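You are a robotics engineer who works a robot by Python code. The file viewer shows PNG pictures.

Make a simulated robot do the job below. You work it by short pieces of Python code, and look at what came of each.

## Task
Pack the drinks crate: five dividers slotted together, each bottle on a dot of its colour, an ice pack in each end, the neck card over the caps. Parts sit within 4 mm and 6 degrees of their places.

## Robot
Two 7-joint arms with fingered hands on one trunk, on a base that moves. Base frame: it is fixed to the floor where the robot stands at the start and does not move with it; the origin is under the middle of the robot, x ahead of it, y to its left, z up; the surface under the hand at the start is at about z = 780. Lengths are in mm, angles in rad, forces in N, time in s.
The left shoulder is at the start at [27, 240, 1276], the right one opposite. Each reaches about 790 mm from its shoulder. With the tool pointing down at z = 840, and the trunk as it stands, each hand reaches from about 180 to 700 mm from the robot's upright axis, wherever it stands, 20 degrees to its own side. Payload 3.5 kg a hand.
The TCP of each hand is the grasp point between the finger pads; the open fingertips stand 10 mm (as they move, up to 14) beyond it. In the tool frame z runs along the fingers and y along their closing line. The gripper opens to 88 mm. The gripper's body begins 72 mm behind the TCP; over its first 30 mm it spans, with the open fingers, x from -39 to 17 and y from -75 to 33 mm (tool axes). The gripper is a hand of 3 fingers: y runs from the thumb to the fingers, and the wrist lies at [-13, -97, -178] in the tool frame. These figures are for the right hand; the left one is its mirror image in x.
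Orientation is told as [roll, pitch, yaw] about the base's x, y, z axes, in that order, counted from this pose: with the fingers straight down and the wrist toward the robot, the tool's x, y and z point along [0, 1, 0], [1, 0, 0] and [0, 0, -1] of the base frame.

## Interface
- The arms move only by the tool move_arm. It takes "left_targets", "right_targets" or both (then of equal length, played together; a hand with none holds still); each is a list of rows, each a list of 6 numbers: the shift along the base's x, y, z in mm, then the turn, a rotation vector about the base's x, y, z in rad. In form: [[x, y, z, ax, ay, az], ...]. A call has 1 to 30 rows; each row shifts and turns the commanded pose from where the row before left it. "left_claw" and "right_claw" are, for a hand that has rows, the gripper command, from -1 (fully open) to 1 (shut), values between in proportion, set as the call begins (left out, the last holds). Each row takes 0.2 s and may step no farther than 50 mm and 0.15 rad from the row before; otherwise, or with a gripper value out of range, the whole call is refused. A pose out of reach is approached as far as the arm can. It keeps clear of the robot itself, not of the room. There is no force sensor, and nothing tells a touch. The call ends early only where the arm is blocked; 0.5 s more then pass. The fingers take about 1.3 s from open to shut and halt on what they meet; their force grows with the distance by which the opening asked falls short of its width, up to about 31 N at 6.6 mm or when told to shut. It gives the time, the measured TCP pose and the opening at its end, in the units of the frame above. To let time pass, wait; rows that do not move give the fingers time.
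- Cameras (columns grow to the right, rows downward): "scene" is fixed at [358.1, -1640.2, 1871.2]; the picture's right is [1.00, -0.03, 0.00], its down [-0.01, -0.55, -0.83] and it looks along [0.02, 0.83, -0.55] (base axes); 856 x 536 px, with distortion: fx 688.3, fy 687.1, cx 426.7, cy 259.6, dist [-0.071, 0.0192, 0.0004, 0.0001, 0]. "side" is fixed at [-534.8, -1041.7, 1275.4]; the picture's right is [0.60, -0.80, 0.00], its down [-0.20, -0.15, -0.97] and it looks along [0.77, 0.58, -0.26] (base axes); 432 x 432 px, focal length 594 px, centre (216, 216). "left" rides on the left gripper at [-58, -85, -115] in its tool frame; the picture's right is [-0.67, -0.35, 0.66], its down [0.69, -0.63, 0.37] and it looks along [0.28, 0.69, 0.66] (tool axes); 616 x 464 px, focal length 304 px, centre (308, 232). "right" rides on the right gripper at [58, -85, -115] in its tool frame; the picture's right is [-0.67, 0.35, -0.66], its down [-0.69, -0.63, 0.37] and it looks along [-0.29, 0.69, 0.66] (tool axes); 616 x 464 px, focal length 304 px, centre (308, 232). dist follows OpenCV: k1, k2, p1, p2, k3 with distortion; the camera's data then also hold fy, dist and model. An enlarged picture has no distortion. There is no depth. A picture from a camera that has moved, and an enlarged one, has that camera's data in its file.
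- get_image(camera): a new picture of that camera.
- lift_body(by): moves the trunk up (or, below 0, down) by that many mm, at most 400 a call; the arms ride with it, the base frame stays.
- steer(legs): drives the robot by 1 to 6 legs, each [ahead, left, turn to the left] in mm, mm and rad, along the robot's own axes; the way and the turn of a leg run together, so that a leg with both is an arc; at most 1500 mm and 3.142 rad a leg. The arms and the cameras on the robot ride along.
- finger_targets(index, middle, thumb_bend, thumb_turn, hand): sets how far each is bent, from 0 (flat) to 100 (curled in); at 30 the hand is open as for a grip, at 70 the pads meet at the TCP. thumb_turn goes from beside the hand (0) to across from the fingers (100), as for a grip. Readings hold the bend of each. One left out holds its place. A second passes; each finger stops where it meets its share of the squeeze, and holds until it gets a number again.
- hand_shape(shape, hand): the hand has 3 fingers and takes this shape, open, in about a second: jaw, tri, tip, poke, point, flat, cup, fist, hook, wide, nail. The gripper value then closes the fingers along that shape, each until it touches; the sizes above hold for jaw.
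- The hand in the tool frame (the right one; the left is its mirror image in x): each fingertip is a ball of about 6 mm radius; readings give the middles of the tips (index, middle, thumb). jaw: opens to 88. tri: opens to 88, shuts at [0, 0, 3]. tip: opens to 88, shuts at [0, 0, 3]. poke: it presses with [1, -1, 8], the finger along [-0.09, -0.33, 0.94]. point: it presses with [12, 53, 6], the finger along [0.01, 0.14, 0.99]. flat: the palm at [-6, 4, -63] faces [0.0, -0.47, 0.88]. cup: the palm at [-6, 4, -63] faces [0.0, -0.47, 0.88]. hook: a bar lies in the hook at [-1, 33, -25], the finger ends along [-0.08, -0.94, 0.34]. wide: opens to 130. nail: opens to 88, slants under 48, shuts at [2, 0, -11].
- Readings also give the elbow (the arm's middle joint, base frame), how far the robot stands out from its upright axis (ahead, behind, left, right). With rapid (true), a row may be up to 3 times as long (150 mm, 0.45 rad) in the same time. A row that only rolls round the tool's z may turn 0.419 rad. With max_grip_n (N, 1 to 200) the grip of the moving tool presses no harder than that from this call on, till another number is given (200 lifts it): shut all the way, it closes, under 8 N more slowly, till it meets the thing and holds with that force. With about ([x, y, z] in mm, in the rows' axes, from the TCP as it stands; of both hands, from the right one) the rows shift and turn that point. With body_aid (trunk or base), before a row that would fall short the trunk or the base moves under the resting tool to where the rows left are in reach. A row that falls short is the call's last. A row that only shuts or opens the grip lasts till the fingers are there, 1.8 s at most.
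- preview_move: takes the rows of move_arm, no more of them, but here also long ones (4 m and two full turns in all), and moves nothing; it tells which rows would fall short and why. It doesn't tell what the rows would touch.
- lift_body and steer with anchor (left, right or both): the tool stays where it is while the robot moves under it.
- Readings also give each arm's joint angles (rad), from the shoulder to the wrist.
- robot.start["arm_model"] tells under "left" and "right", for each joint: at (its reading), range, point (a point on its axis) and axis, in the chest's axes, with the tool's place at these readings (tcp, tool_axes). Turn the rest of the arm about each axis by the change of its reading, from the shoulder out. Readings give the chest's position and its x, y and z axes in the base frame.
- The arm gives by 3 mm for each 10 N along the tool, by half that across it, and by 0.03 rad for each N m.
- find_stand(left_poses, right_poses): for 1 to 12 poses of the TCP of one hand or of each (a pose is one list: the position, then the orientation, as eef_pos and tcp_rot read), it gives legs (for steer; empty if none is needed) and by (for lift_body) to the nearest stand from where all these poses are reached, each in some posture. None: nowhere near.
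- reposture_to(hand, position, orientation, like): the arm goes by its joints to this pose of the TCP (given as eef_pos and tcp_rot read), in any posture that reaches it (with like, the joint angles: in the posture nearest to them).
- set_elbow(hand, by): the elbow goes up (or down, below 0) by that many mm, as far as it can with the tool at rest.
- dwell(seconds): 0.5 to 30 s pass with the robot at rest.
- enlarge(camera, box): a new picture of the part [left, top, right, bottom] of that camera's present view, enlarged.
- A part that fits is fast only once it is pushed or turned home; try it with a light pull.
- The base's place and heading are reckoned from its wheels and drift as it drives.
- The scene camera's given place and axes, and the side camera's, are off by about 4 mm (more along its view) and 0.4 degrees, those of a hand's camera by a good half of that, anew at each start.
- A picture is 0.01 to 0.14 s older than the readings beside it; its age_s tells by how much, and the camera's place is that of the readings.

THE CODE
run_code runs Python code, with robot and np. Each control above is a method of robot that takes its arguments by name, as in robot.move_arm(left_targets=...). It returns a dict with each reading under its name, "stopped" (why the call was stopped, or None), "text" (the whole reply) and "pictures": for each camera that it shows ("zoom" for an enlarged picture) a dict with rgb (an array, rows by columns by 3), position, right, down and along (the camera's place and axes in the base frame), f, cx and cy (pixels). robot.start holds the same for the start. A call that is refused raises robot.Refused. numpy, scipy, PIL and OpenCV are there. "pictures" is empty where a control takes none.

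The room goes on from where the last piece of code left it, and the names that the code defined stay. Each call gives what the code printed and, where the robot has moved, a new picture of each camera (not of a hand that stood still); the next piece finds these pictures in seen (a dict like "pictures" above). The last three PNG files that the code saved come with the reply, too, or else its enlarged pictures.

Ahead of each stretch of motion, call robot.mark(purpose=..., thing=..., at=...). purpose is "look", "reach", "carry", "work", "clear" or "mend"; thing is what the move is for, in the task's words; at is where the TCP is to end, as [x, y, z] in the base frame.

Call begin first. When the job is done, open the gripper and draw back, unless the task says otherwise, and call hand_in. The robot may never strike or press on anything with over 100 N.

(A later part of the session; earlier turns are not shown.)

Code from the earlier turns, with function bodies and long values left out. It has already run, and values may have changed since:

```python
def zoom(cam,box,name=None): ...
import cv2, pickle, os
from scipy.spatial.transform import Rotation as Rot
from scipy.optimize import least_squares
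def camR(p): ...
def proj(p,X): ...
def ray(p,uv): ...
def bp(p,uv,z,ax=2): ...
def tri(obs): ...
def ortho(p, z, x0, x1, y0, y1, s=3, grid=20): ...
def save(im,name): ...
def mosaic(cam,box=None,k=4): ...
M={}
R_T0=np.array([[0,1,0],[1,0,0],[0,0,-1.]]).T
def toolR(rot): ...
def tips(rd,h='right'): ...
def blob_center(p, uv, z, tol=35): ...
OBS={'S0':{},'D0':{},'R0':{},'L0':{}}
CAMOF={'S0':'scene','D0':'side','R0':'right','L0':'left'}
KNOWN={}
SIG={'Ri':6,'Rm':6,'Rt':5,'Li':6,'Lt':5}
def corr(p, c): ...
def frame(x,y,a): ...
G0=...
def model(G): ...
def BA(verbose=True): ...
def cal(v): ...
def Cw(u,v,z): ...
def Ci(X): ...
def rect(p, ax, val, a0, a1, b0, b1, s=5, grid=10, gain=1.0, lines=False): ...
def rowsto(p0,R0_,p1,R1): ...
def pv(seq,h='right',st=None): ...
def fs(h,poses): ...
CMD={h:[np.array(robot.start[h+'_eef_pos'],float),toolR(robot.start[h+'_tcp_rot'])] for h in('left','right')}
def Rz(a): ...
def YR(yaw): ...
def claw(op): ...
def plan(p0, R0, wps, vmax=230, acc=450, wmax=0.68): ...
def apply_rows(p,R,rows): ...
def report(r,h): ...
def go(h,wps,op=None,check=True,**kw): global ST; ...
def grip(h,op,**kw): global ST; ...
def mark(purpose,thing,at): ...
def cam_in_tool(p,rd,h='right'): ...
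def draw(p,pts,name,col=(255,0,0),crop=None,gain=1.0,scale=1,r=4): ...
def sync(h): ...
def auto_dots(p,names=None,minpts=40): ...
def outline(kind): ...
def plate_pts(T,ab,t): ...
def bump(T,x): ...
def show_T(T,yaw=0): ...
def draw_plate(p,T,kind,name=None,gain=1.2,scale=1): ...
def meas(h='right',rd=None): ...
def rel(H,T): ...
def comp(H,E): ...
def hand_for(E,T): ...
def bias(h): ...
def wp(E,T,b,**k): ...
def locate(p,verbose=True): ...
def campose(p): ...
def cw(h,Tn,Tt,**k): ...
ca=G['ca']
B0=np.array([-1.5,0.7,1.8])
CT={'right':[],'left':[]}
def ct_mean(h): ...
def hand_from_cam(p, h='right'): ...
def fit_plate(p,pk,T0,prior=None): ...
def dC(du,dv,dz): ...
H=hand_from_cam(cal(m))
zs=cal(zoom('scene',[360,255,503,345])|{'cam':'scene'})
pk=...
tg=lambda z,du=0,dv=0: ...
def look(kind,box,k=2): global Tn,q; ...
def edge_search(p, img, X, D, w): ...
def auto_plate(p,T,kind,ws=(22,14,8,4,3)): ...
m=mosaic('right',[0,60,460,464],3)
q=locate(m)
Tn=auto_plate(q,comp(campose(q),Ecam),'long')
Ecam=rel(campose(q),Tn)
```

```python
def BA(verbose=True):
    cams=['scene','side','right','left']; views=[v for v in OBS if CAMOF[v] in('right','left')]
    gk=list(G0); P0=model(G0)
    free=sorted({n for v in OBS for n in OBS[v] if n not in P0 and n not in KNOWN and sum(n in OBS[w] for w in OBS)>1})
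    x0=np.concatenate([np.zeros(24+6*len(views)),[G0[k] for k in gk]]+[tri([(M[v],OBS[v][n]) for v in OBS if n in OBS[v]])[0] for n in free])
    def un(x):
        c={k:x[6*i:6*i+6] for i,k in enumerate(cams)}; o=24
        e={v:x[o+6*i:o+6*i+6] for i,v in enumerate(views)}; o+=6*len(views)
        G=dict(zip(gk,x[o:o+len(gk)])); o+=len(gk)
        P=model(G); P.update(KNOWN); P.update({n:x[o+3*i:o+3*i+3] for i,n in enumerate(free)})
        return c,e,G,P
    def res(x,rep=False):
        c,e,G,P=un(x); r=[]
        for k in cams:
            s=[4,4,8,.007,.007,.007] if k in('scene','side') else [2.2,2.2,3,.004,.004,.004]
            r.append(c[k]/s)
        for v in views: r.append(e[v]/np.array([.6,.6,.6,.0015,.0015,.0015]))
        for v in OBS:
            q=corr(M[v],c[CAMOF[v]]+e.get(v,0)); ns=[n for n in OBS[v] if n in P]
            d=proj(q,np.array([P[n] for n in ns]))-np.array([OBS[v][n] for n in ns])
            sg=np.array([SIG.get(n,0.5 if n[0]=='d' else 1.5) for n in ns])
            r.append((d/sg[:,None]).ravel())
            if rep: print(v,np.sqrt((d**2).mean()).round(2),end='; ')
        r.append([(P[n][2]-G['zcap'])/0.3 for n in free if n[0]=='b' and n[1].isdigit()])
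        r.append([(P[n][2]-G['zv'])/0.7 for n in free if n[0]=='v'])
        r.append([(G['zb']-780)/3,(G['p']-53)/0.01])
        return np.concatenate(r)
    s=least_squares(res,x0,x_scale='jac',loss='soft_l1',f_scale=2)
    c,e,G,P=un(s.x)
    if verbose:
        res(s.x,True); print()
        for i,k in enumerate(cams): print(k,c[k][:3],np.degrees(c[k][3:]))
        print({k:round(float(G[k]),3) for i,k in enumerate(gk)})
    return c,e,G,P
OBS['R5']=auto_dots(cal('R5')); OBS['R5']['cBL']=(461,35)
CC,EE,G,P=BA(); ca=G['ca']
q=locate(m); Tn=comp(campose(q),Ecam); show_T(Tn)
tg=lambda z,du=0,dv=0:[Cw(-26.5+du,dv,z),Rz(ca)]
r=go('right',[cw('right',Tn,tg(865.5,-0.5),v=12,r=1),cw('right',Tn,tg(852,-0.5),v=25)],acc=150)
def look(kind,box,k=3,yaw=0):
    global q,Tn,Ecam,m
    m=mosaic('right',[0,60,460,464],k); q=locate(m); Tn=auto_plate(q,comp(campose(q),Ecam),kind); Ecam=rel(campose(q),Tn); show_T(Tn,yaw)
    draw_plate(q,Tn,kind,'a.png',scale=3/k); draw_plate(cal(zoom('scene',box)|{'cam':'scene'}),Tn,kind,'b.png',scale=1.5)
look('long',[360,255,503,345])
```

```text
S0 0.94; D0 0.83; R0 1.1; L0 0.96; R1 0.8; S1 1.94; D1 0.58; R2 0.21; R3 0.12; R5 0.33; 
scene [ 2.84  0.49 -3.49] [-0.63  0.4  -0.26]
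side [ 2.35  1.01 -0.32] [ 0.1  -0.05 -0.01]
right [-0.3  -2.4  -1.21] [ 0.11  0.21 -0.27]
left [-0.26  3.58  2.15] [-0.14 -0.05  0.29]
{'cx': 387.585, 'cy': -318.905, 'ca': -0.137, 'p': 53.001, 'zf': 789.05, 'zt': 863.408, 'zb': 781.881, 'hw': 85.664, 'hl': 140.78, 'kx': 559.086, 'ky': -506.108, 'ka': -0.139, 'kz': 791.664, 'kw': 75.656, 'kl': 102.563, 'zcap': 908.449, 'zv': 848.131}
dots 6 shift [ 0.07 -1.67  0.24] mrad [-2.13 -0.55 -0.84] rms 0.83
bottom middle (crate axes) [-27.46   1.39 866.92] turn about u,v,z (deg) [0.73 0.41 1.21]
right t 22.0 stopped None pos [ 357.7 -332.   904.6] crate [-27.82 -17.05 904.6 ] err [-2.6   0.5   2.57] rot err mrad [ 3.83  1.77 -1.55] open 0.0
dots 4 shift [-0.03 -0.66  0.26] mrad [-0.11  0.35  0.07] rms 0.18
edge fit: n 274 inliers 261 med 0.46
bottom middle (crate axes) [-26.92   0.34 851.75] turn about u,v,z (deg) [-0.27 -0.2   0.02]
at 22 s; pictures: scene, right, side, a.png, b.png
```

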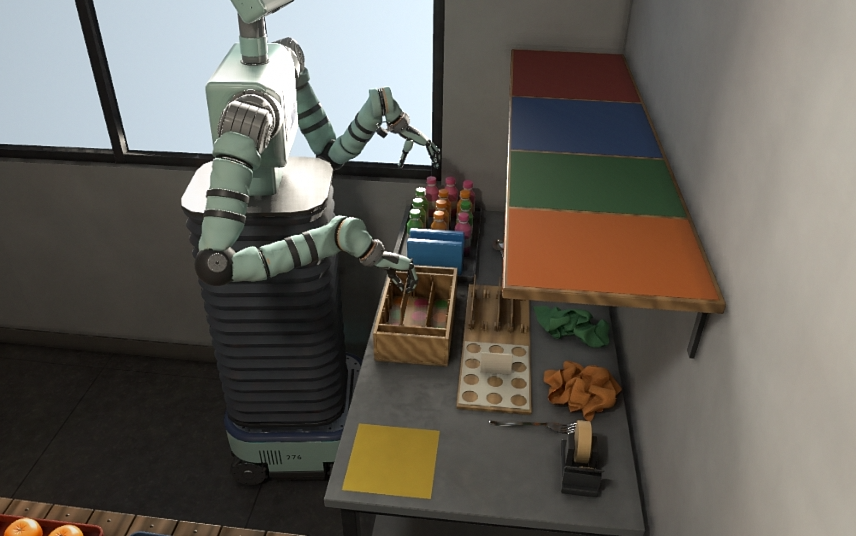

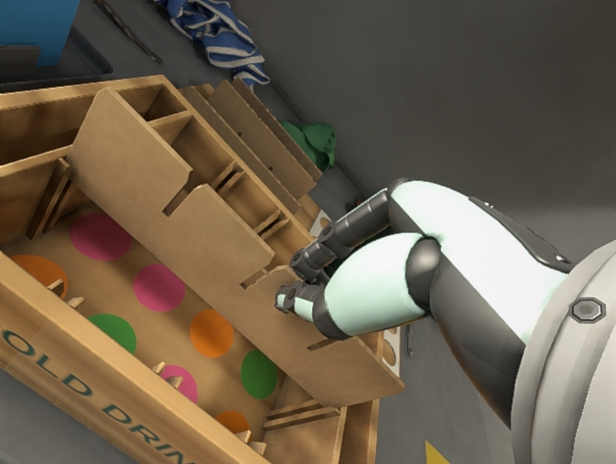

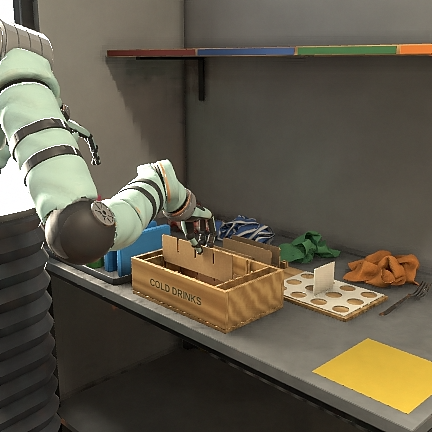

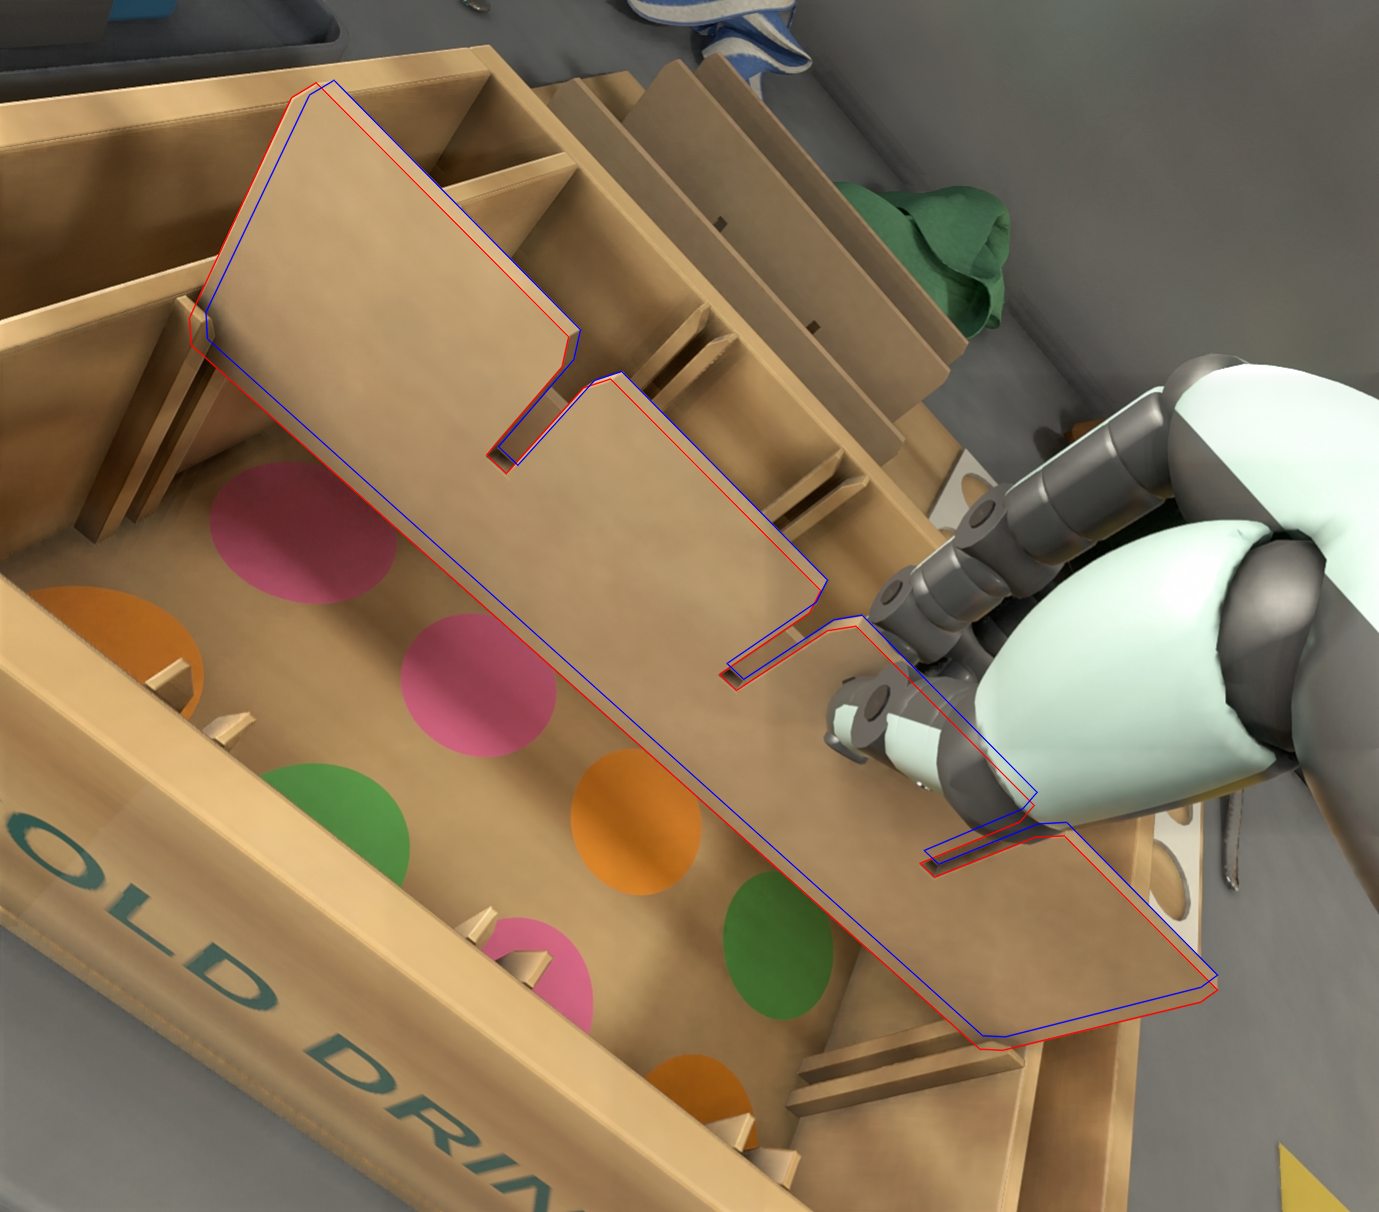

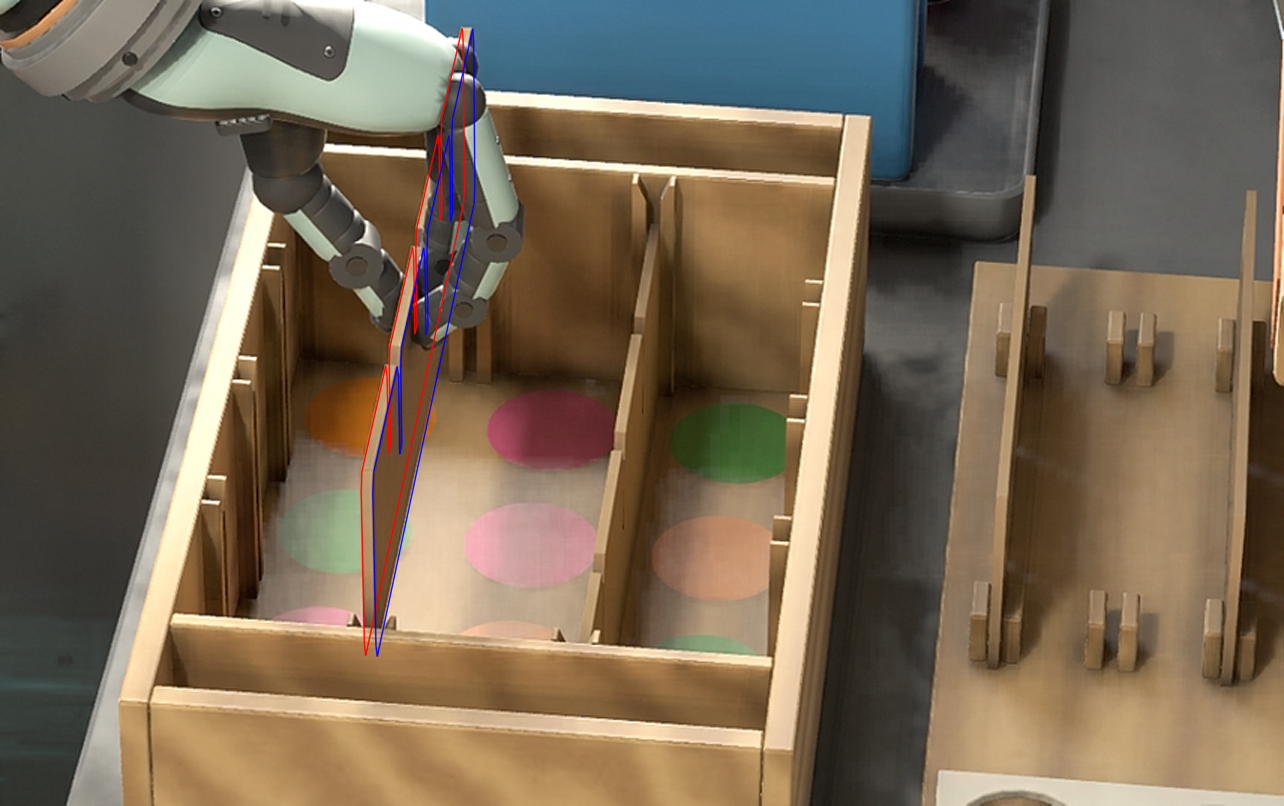

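```python
r=go('right',[cw('right',Tn,tg(797,0),v=70,r=1),cw('right',Tn,tg(789.3,0),v=25)],acc=200)
print(r['right_elbow'])
m=mosaic('right',[0,60,460,464],2); q=cal(m); Tn=auto_plate(q,comp(campose(q),Ecam),'long'); show_T(Tn)
draw_plate(q,Tn,'long','a.png',scale=1.2)
```

```text
right t 23.7 stopped None pos [ 358.2 -331.1  840.4] crate [-27.45 -16.09 840.4 ] err [-2.61  2.05  0.91] rot err mrad [-1.28 -1.06 -1.26] open 0.0
[-45.3, -419.9, 1043.8]
edge fit: n 260 inliers 193 med 0.55
bottom middle (crate axes) [-23.62  -0.1  789.96] turn about u,v,z (deg) [-0.88 -3.45 -0.6 ]
at 24 s; pictures: scene, right, side, a.png
```

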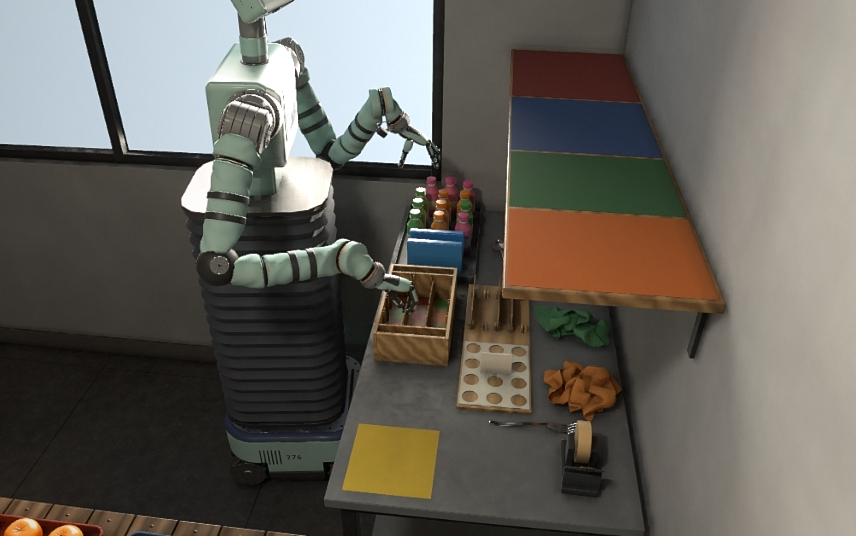

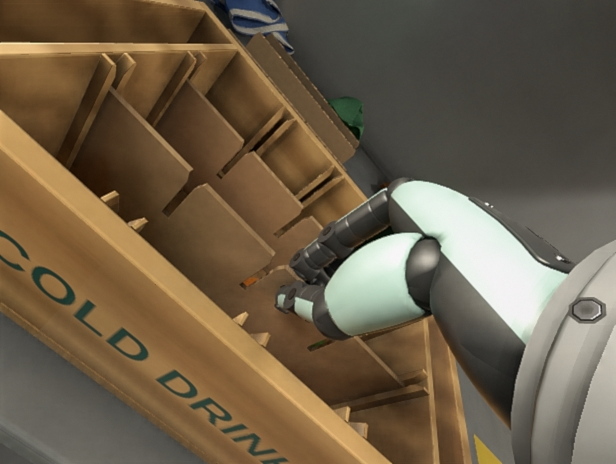

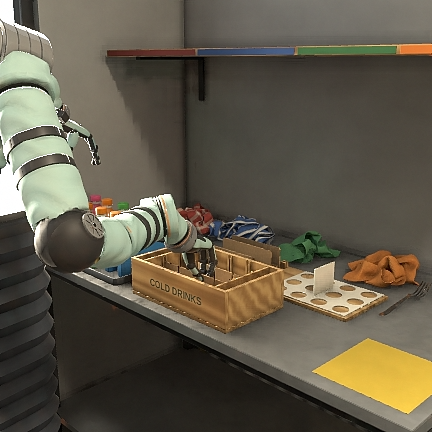

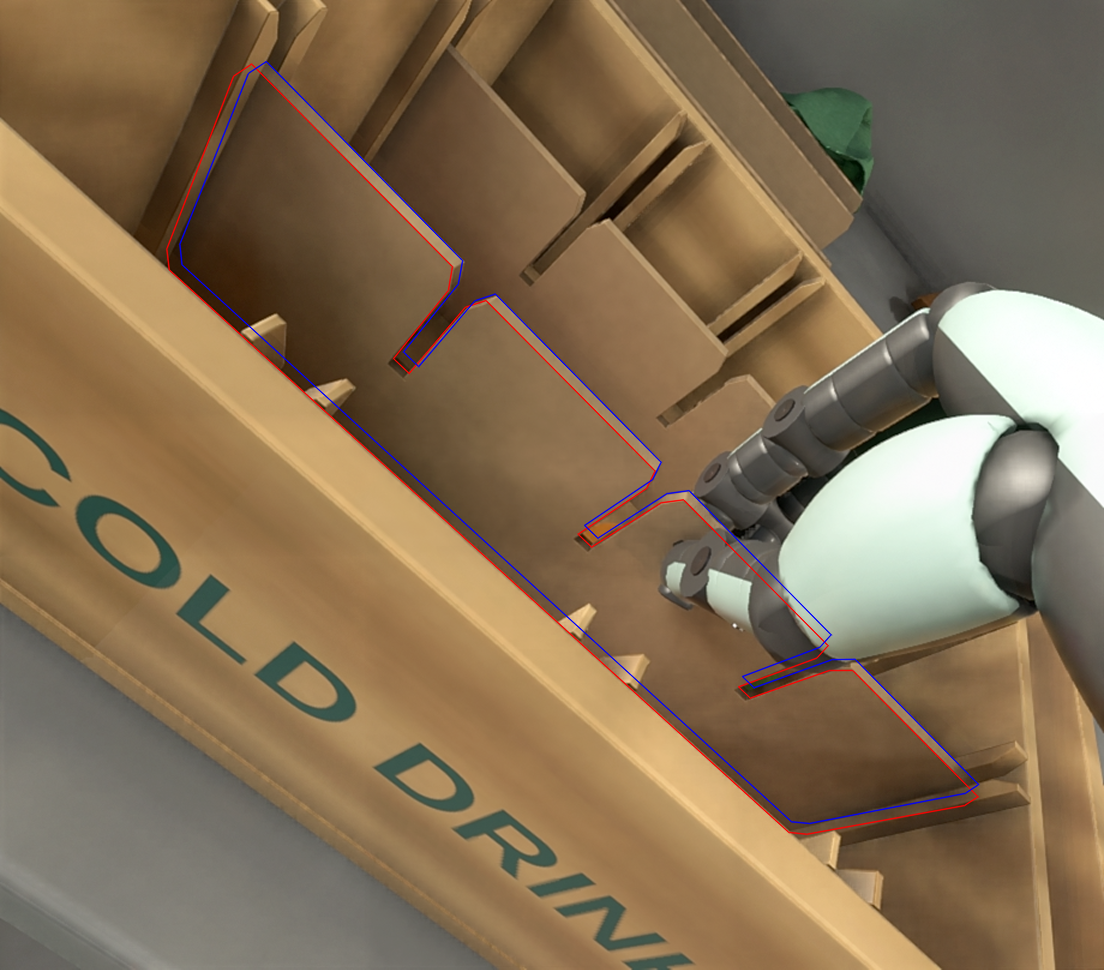

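```python
mark('clear','second long divider',CMD['right'][0]+[0,0,45])
grip('right',11)
RT=Rz(ca)@Rot.from_euler('y',-np.radians(5)).as_matrix()@R_T0
mark('reach','short divider',Cw(132.5,63,840))
p0=CMD['right'][0]
r=go('right',[dict(p=p0+[0,0,62],r=30),dict(p=Cw(132.5,64,900)-B0,R=RT,r=30),dict(p=Cw(132.5,64,865)-B0,v=50)])
def pre(kind,T0):
    global q,m,H,Tr
    m=mosaic('right',[0,60,460,464],3); q=cal(m); CT['right'].append(rel(meas(),campose(m))); H=hand_from_cam(q)
    Tr=auto_plate(q,T0,kind,ws=(12,8,4,3)); show_T(Tr); print('hand',Ci(H[0]),'grip point',Ci(plate_pts(Tr,[(0,49)],0)))
    draw_plate(q,Tr,kind,'a.png',gain=1.4)
pre('short',[Cw(132.3,63,788.3),Rz(ca)])
```

```text
right t 25.0 stopped None pos [ 359.  -332.9  841.4] crate [-26.41 -17.76 841.4 ] err [-1.81  0.25  1.91] rot err mrad [-1.28 -1.06 -1.26] open 12.4
  tips [[5.0, 11.9, 3.2], [-9.0, 11.7, 3.0], [-0.5, -11.6, 1.5]]
right t 27.2 stopped None pos [ 527.8 -273.5  865.6] crate [132.71  64.1  865.6 ] err [-1.27  0.77  2.4 ] rot err mrad [ 5.68 -2.54 -1.68] open 12.6
edge fit: n 205 inliers 193 med 0.01
bottom middle (crate axes) [133.94  63.82 787.9 ] turn about u,v,z (deg) [-0.04 -0.22 -0.14]
hand [132.79  64.94 864.92] grip point [[133.75  63.86 836.9 ]]
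at 27 s; pictures: scene, right, side, a.png
```

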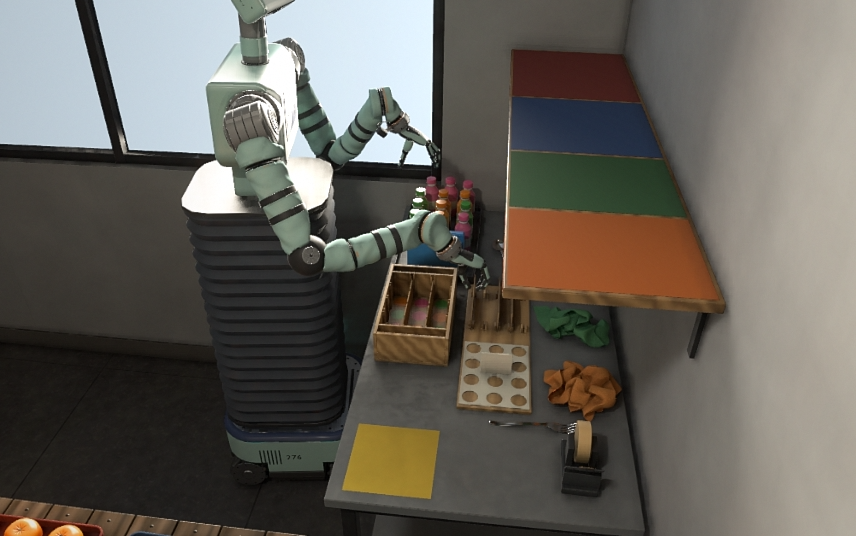

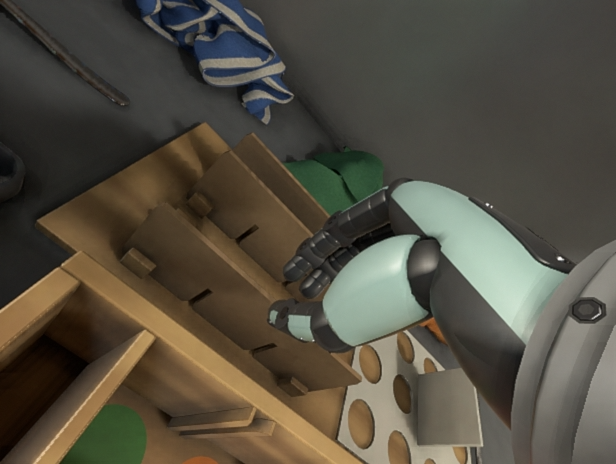

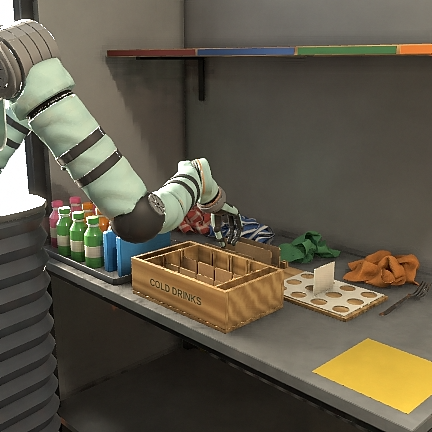

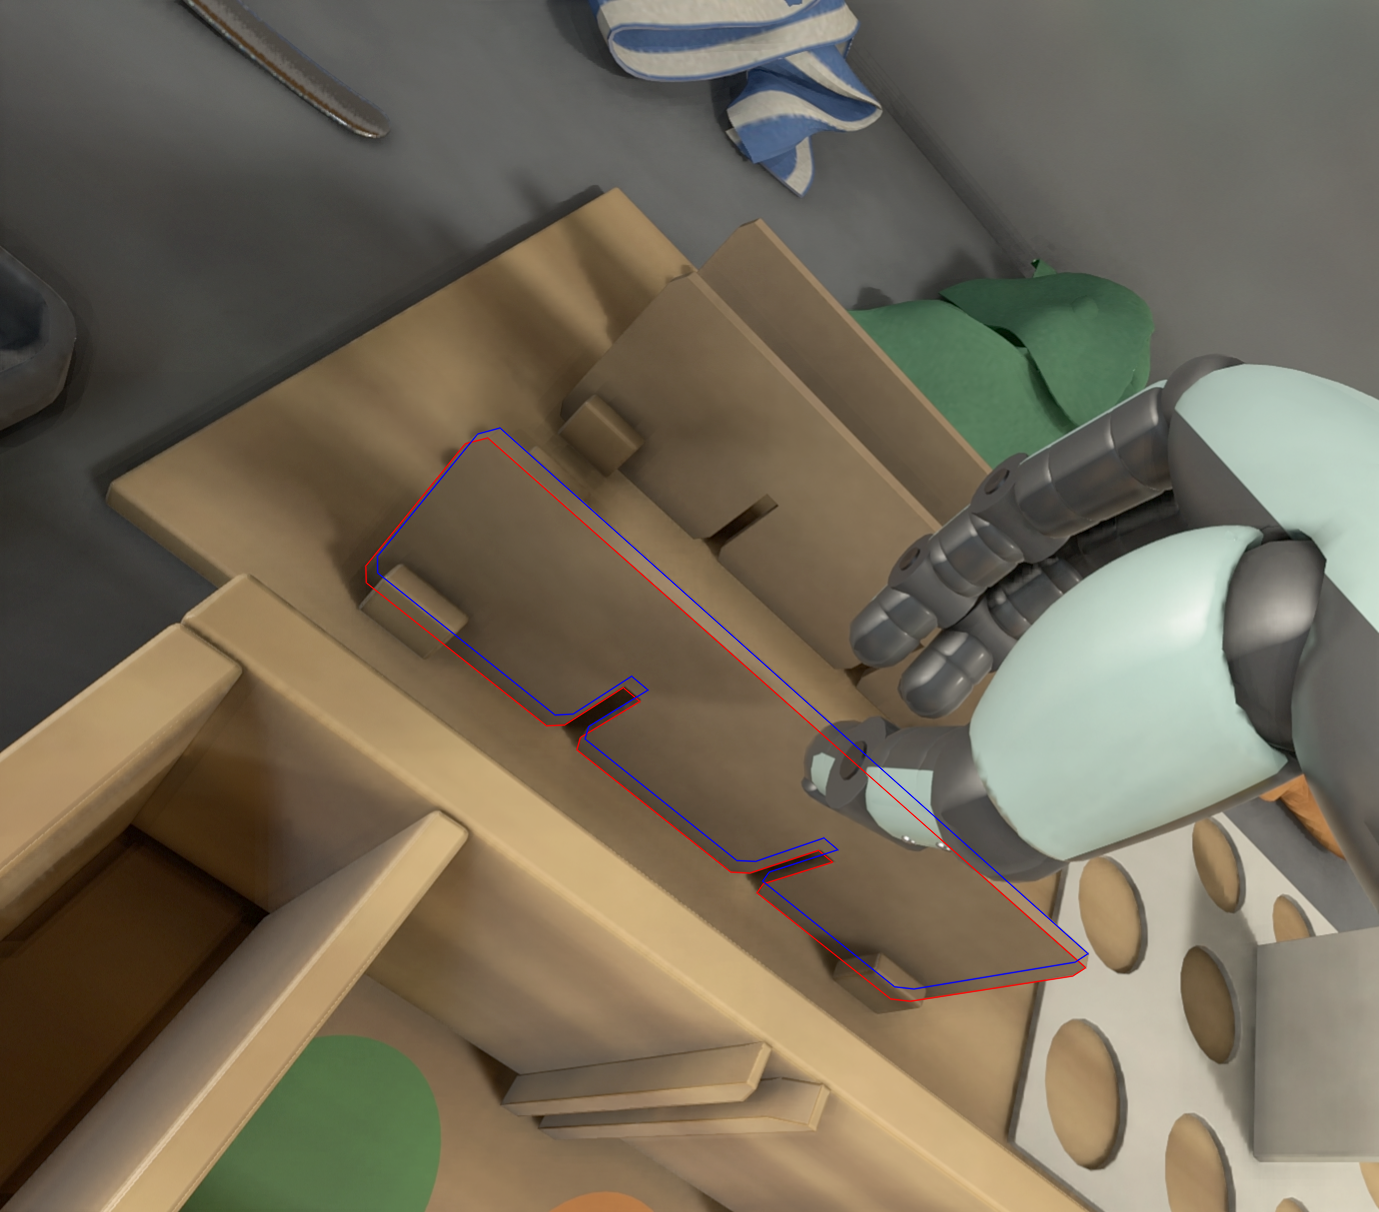

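```python
def take(du,dv,dz):
    r=go('right',[dict(p=CMD['right'][0]+dC(du,dv,dz),v=50)],acc=250)
    r=grip('right',0); return r
take(-0.3,0.3,-25.2)
m=mosaic('right',[0,60,460,464],3); q=cal(m); Tg=auto_plate(q,Tr,'short',ws=(16,10,6,3)); show_T(Tg); H=hand_from_cam(q); E=rel(H,Tg); print(E); Ecam=rel(campose(q),Tg)
draw_plate(q,Tg,'short','a.png',gain=1.4)
```

```text
right t 28.3 stopped None pos [ 526.6 -274.   839.5] crate [131.59  63.44 839.5 ] err [-2.22 -0.07  1.5 ] rot err mrad [ 5.68 -2.54 -1.68] open 12.6
right t 29.4 stopped None pos [ 526.6 -274.   839.6] crate [131.59  63.44 839.6 ] err [-2.22 -0.07  1.6 ] rot err mrad [ 5.68 -2.54 -1.68] open 0.0
  tips [[4.2, 4.5, 3.0], [-9.6, 5.7, 4.1], [0.1, -6.1, 2.0]]
edge fit: n 200 inliers 193 med 0.03
bottom middle (crate axes) [132.87  63.29 787.34] turn about u,v,z (deg) [-0.02 -1.05 -0.1 ]
[array([-1.84, -4.07, 51.41]), array([[-0.  ,  1.  ,  0.01],
       [ 1.  ,  0.  ,  0.07],
       [ 0.07,  0.01, -1.  ]])]
at 29 s; pictures: scene, right, side, a.png
```

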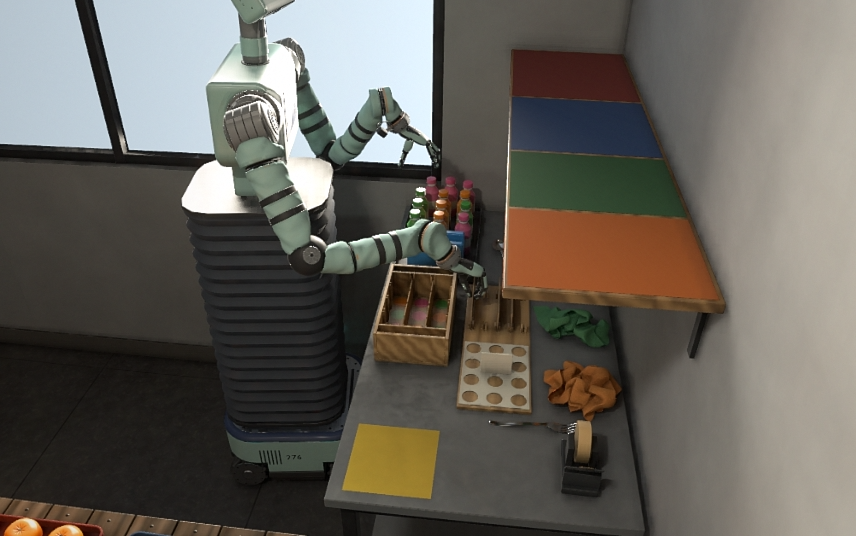

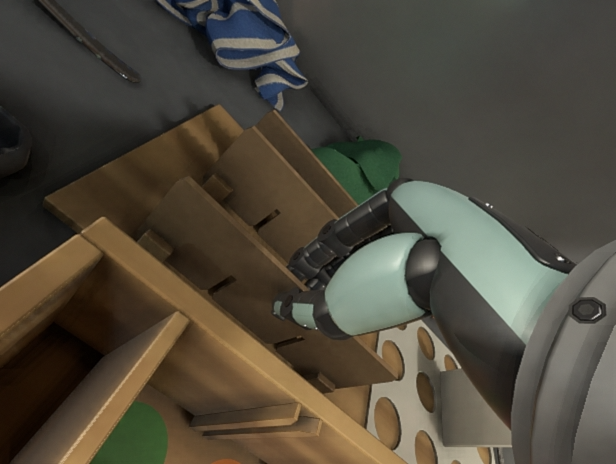

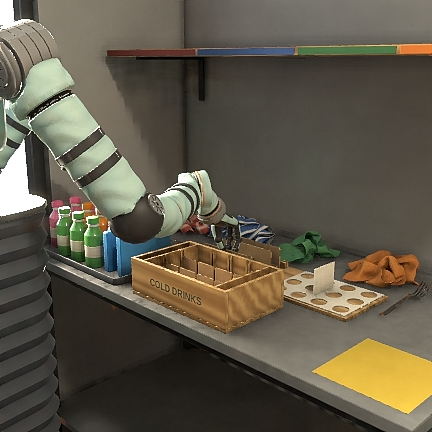

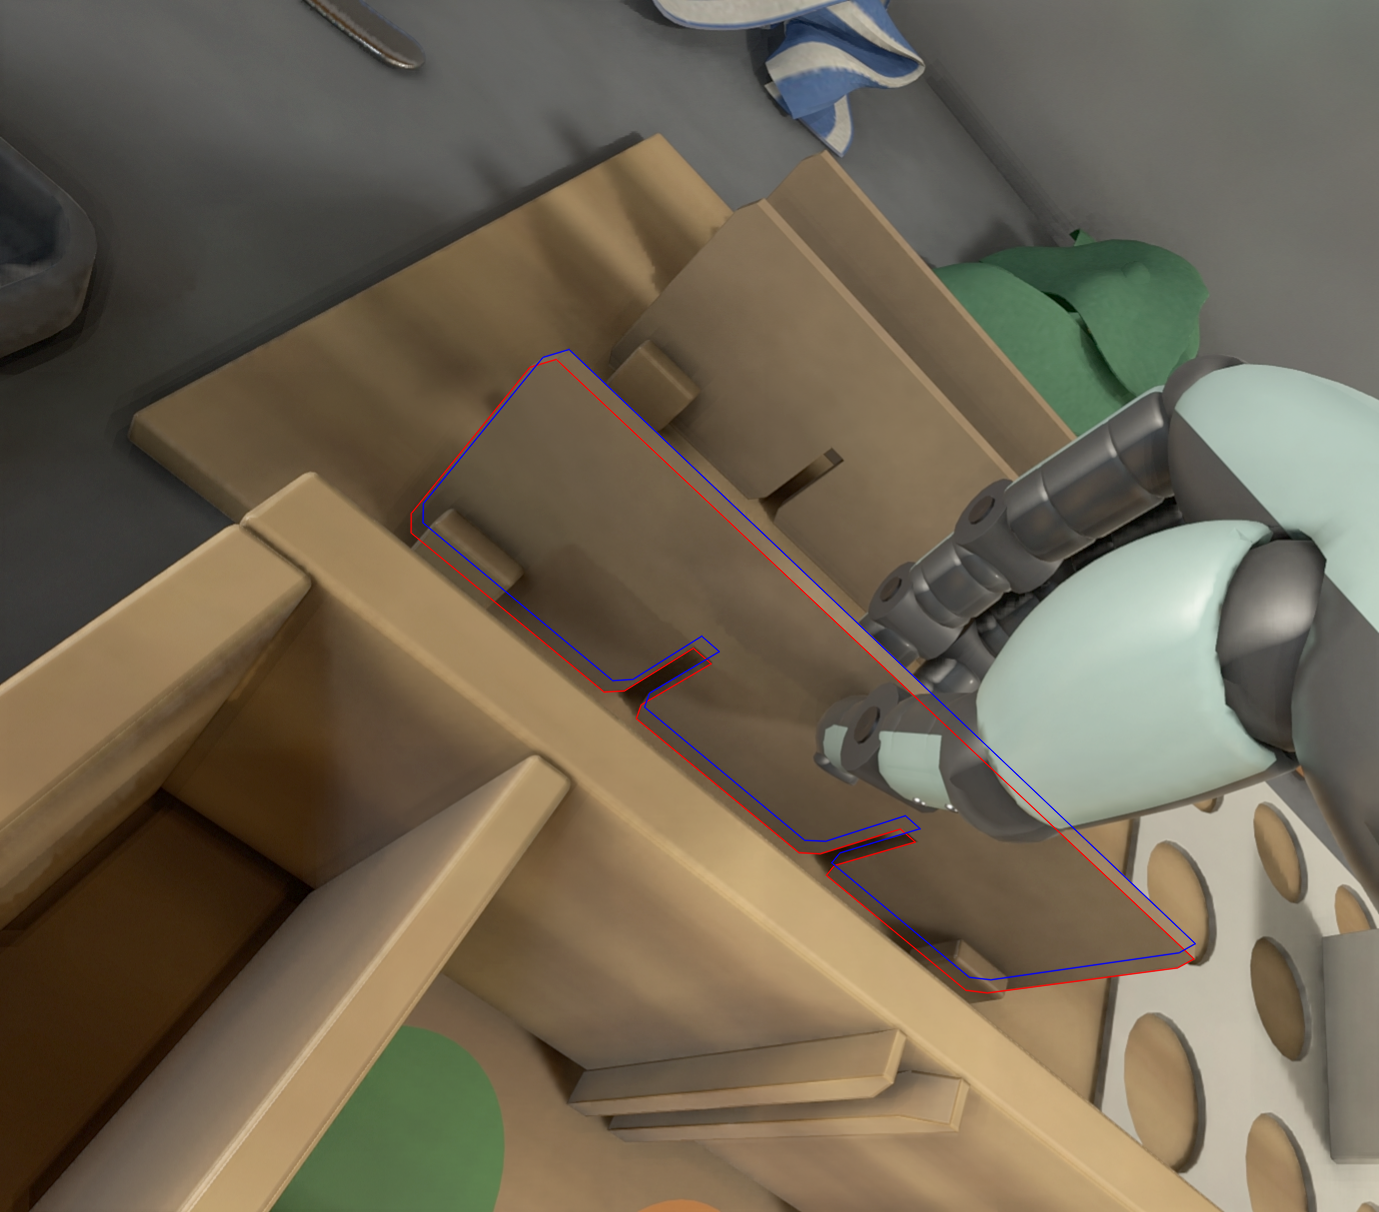

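```python
RS=Rz(ca+np.pi/2)
def carry_short(v,thing):
    mark('carry',thing,Cw(0,v,840))
    p0=CMD['right'][0]
    return go('right',[dict(p=p0+[0,0,22],v=70,r=5),dict(p=p0+[0,0,100],r=30),wp(E,[Cw(0,v,887),RS],B0,r=12),wp(E,[Cw(0,v,868.5),RS],B0,v=40)],wmax=0.72)
r=carry_short(53,'short divider'); print(r['right_joint angles'],r['right_elbow'],r['right_fingertips'])
look('short',[360,240,503,330],yaw=np.pi/2)
```

```text
right t 33.1 stopped None pos [ 392.1 -266.4  920.9] crate [ -2.69  52.63 920.9 ] err [-2.73  0.05  2.62] rot err mrad [ 2.2  -1.9  -1.31] open 0.0
[0.302, 0.941, -0.38, 1.71, 2.026, -1.461, -0.689] [118.2, -472.3, 1100.7] [[4.8, 5.0, 3.0], [-9.0, 4.4, 2.7], [-0.3, -3.6, 2.8]]
dots 6 shift [ 0.59 -1.22  0.34] mrad [-0.15 -0.27  0.39] rms 0.63
edge fit: n 228 inliers 196 med 0.07
bottom middle (crate axes) [  0.25  50.29 870.98] turn about u,v,z (deg) [-2.65  0.2  -2.28]
at 33 s; pictures: scene, right, side, a.png, b.png
```

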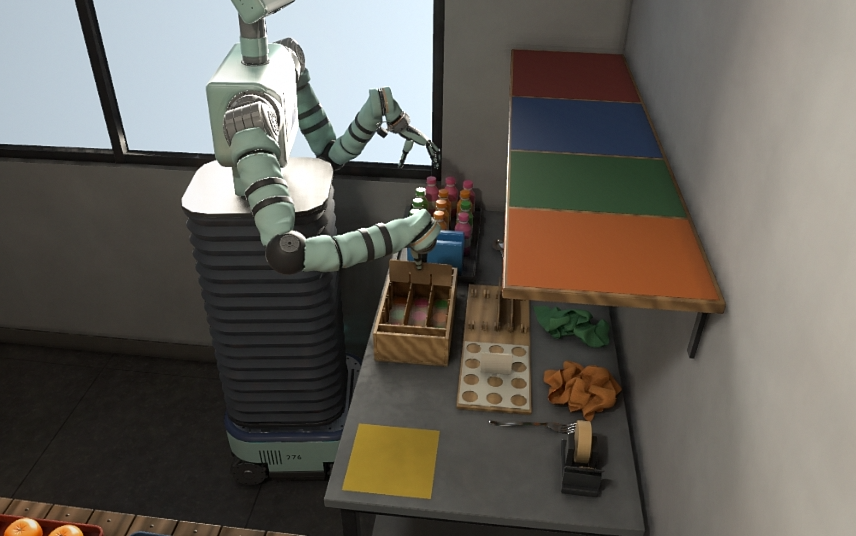

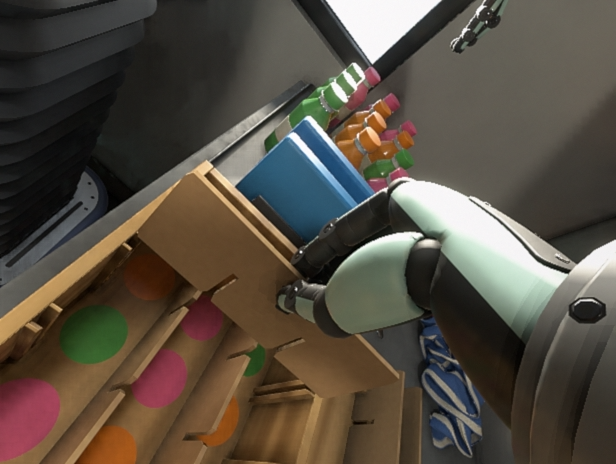

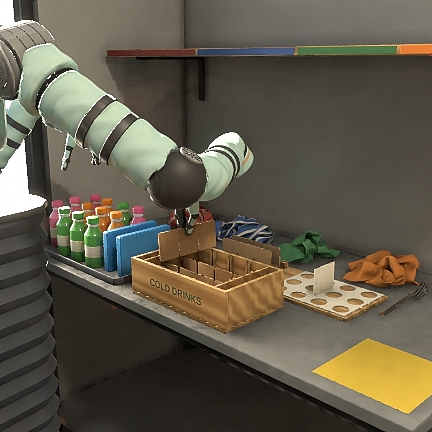

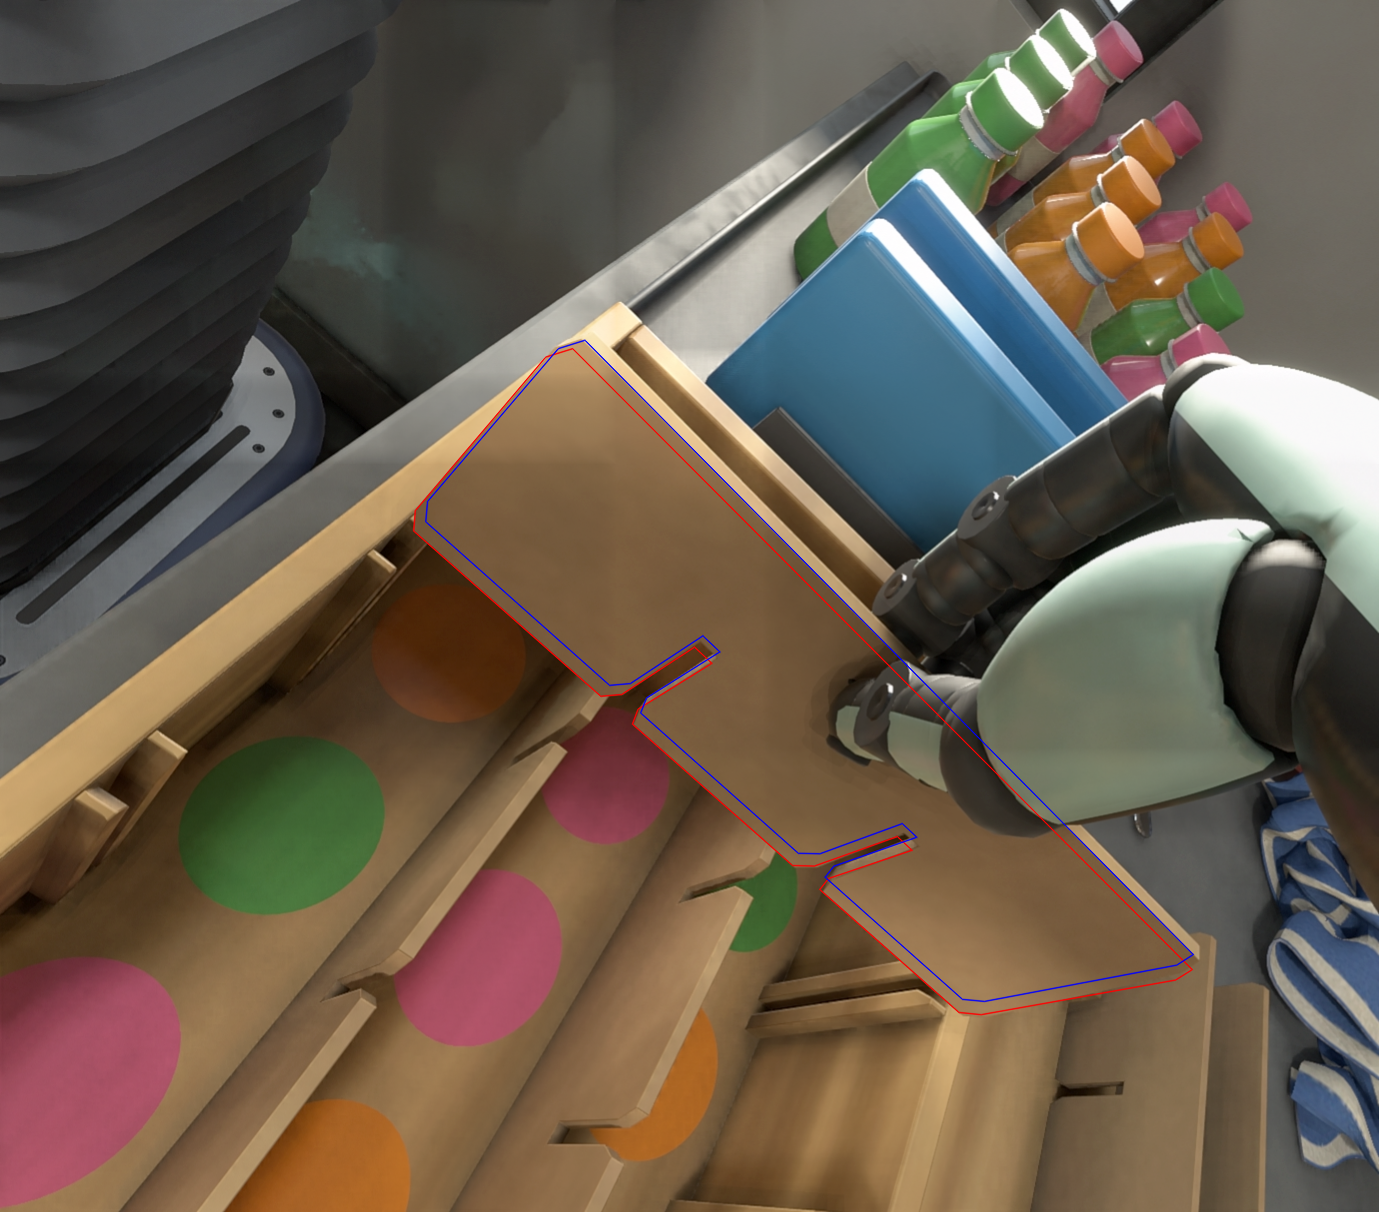

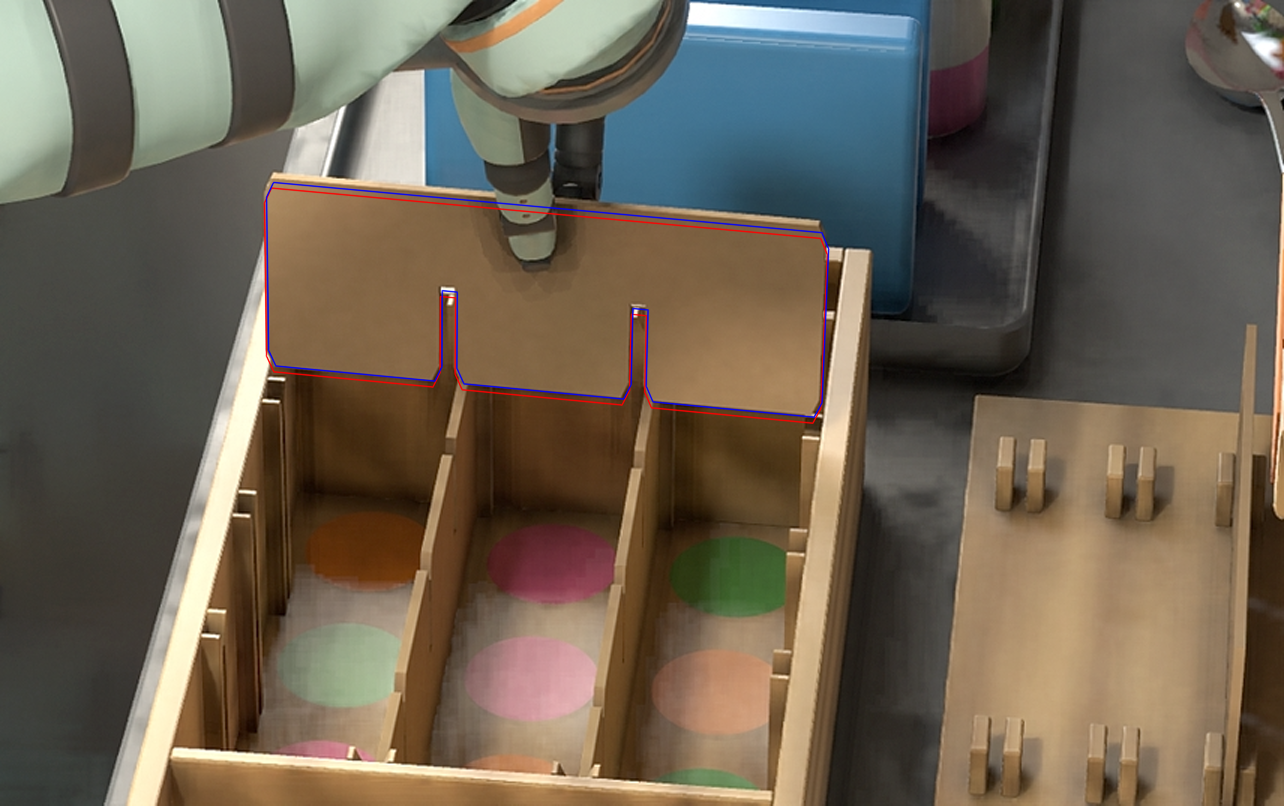

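```python
def auto_plate1(p,img,T,kind,ws):
    O=outline(kind); k=p['f']/912
    for w in ws:
        c=T[1].T@(p['position']-T[0]); L=[];D=[];I=[]
        for A,B in zip(O,np.roll(O,-1,0)):
            l=np.linalg.norm(B-A); d=(B-A)/l; nrm=np.array([d[1],-d[0]])
            if l<4.5: continue
            vis=(c[1:]-A)@nrm>0; inslot=abs(d[1])>0.5 and abs(A[0])<O[:,0].max()-5
            if inslot and vis: continue
            for s in np.arange(1.5,l-1,1.5 if l<70 else 3):
                ab=A+d*s
                for t in ([1.5,-1.5] if (vis and A[1]==60 and B[1]==60) else [1.5 if vis else -1.5]):
                    L.append([t,ab[0],ab[1]]); D.append([0,d[0],d[1]]); I.append([-1.5,*(ab-3*nrm)])
        L,D,I=map(np.array,(L,D,I))
        uv,n,ok=edge_search(p,img,T[0]+L@T[1].T,D@T[1].T,w*k)
        ins=proj(p,T[0]+I@T[1].T).astype(np.float32); col=cv2.remap(img,ins[None,:,0],ins[None,:,1],cv2.INTER_LINEAR)[0]
        ok&=(col[:,0]>1.25*col[:,2])&(col[:,0]>col[:,1])
        def f(x):
            T2=bump(T,x); return np.r_[((proj(p,T2[0]+L[ok]@T2[1].T)-uv[ok])*n[ok]).sum(1)/k,x/np.array([5,5,5,.1,.1,.1])]
        s=least_squares(f,np.zeros(6),x_scale=[1,1,1,.01,.01,.01],loss='cauchy',f_scale=max(0.7,w/5)); T=bump(T,s.x)
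    return T,(np.abs(s.fun[:-6])<1.0).sum(),len(L)
def auto_plate(p,T,kind,ws=(14,8,4,3),n=14):
    img=cv2.GaussianBlur(p['rgb'].astype(np.float32),(0,0),0.8); rng=np.random.default_rng(0); best=None; sc=[]
    for i in range(n):
        T0=T if (best is None or i<n//2) else best[0]
        if i:
            Rr=Rot.from_rotvec(rng.normal(0,0.025,3)).as_matrix(); g=T0[0]+50*T0[1][:,2]
            T0=[g+Rr@(T0[0]-g)+rng.normal(0,1.2,3),Rr@T0[1]]
        o=auto_plate1(p,img,T0,kind,ws); sc.append(int(o[1]))
        if best is None or o[1]>best[1]: best=o
    print('edge fit inliers',sc,'of',best[2]); return best[0]
Tn=auto_plate(q,Tn,'short'); show_T(Tn,np.pi/2); Ecam=rel(campose(q),Tn); print(rel(hand_from_cam(q),Tn))
def views(kind,sb,db=[135,205,255,325]):
    draw_plate(q,Tn,kind,'a.png',scale=912/q['f'])
    a=draw_plate(cal(zoom('scene',sb)|{'cam':'scene'}),Tn,kind,None,scale=1.5); save(a,'b.png')
    draw_plate(cal(zoom('side',db)|{'cam':'side'}),Tn,kind,'c.png',scale=2.2)
views('short',[360,240,503,330],[150,205,240,295])
```

```text
edge fit inliers [193, 189, 189, 201, 250, 191, 253, 253, 186, 254, 256, 249, 182, 249] of 295
bottom middle (crate axes) [  0.21  49.46 872.42] turn about u,v,z (deg) [-4.91  0.08 -2.4 ]
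[array([-1.82, -7.  , 49.92]), array([[-0.04,  1.  ,  0.  ],
       [ 0.99,  0.04,  0.16],
       [ 0.16,  0.01, -0.99]])]
at 33 s; pictures: a.png, b.png, c.png
```

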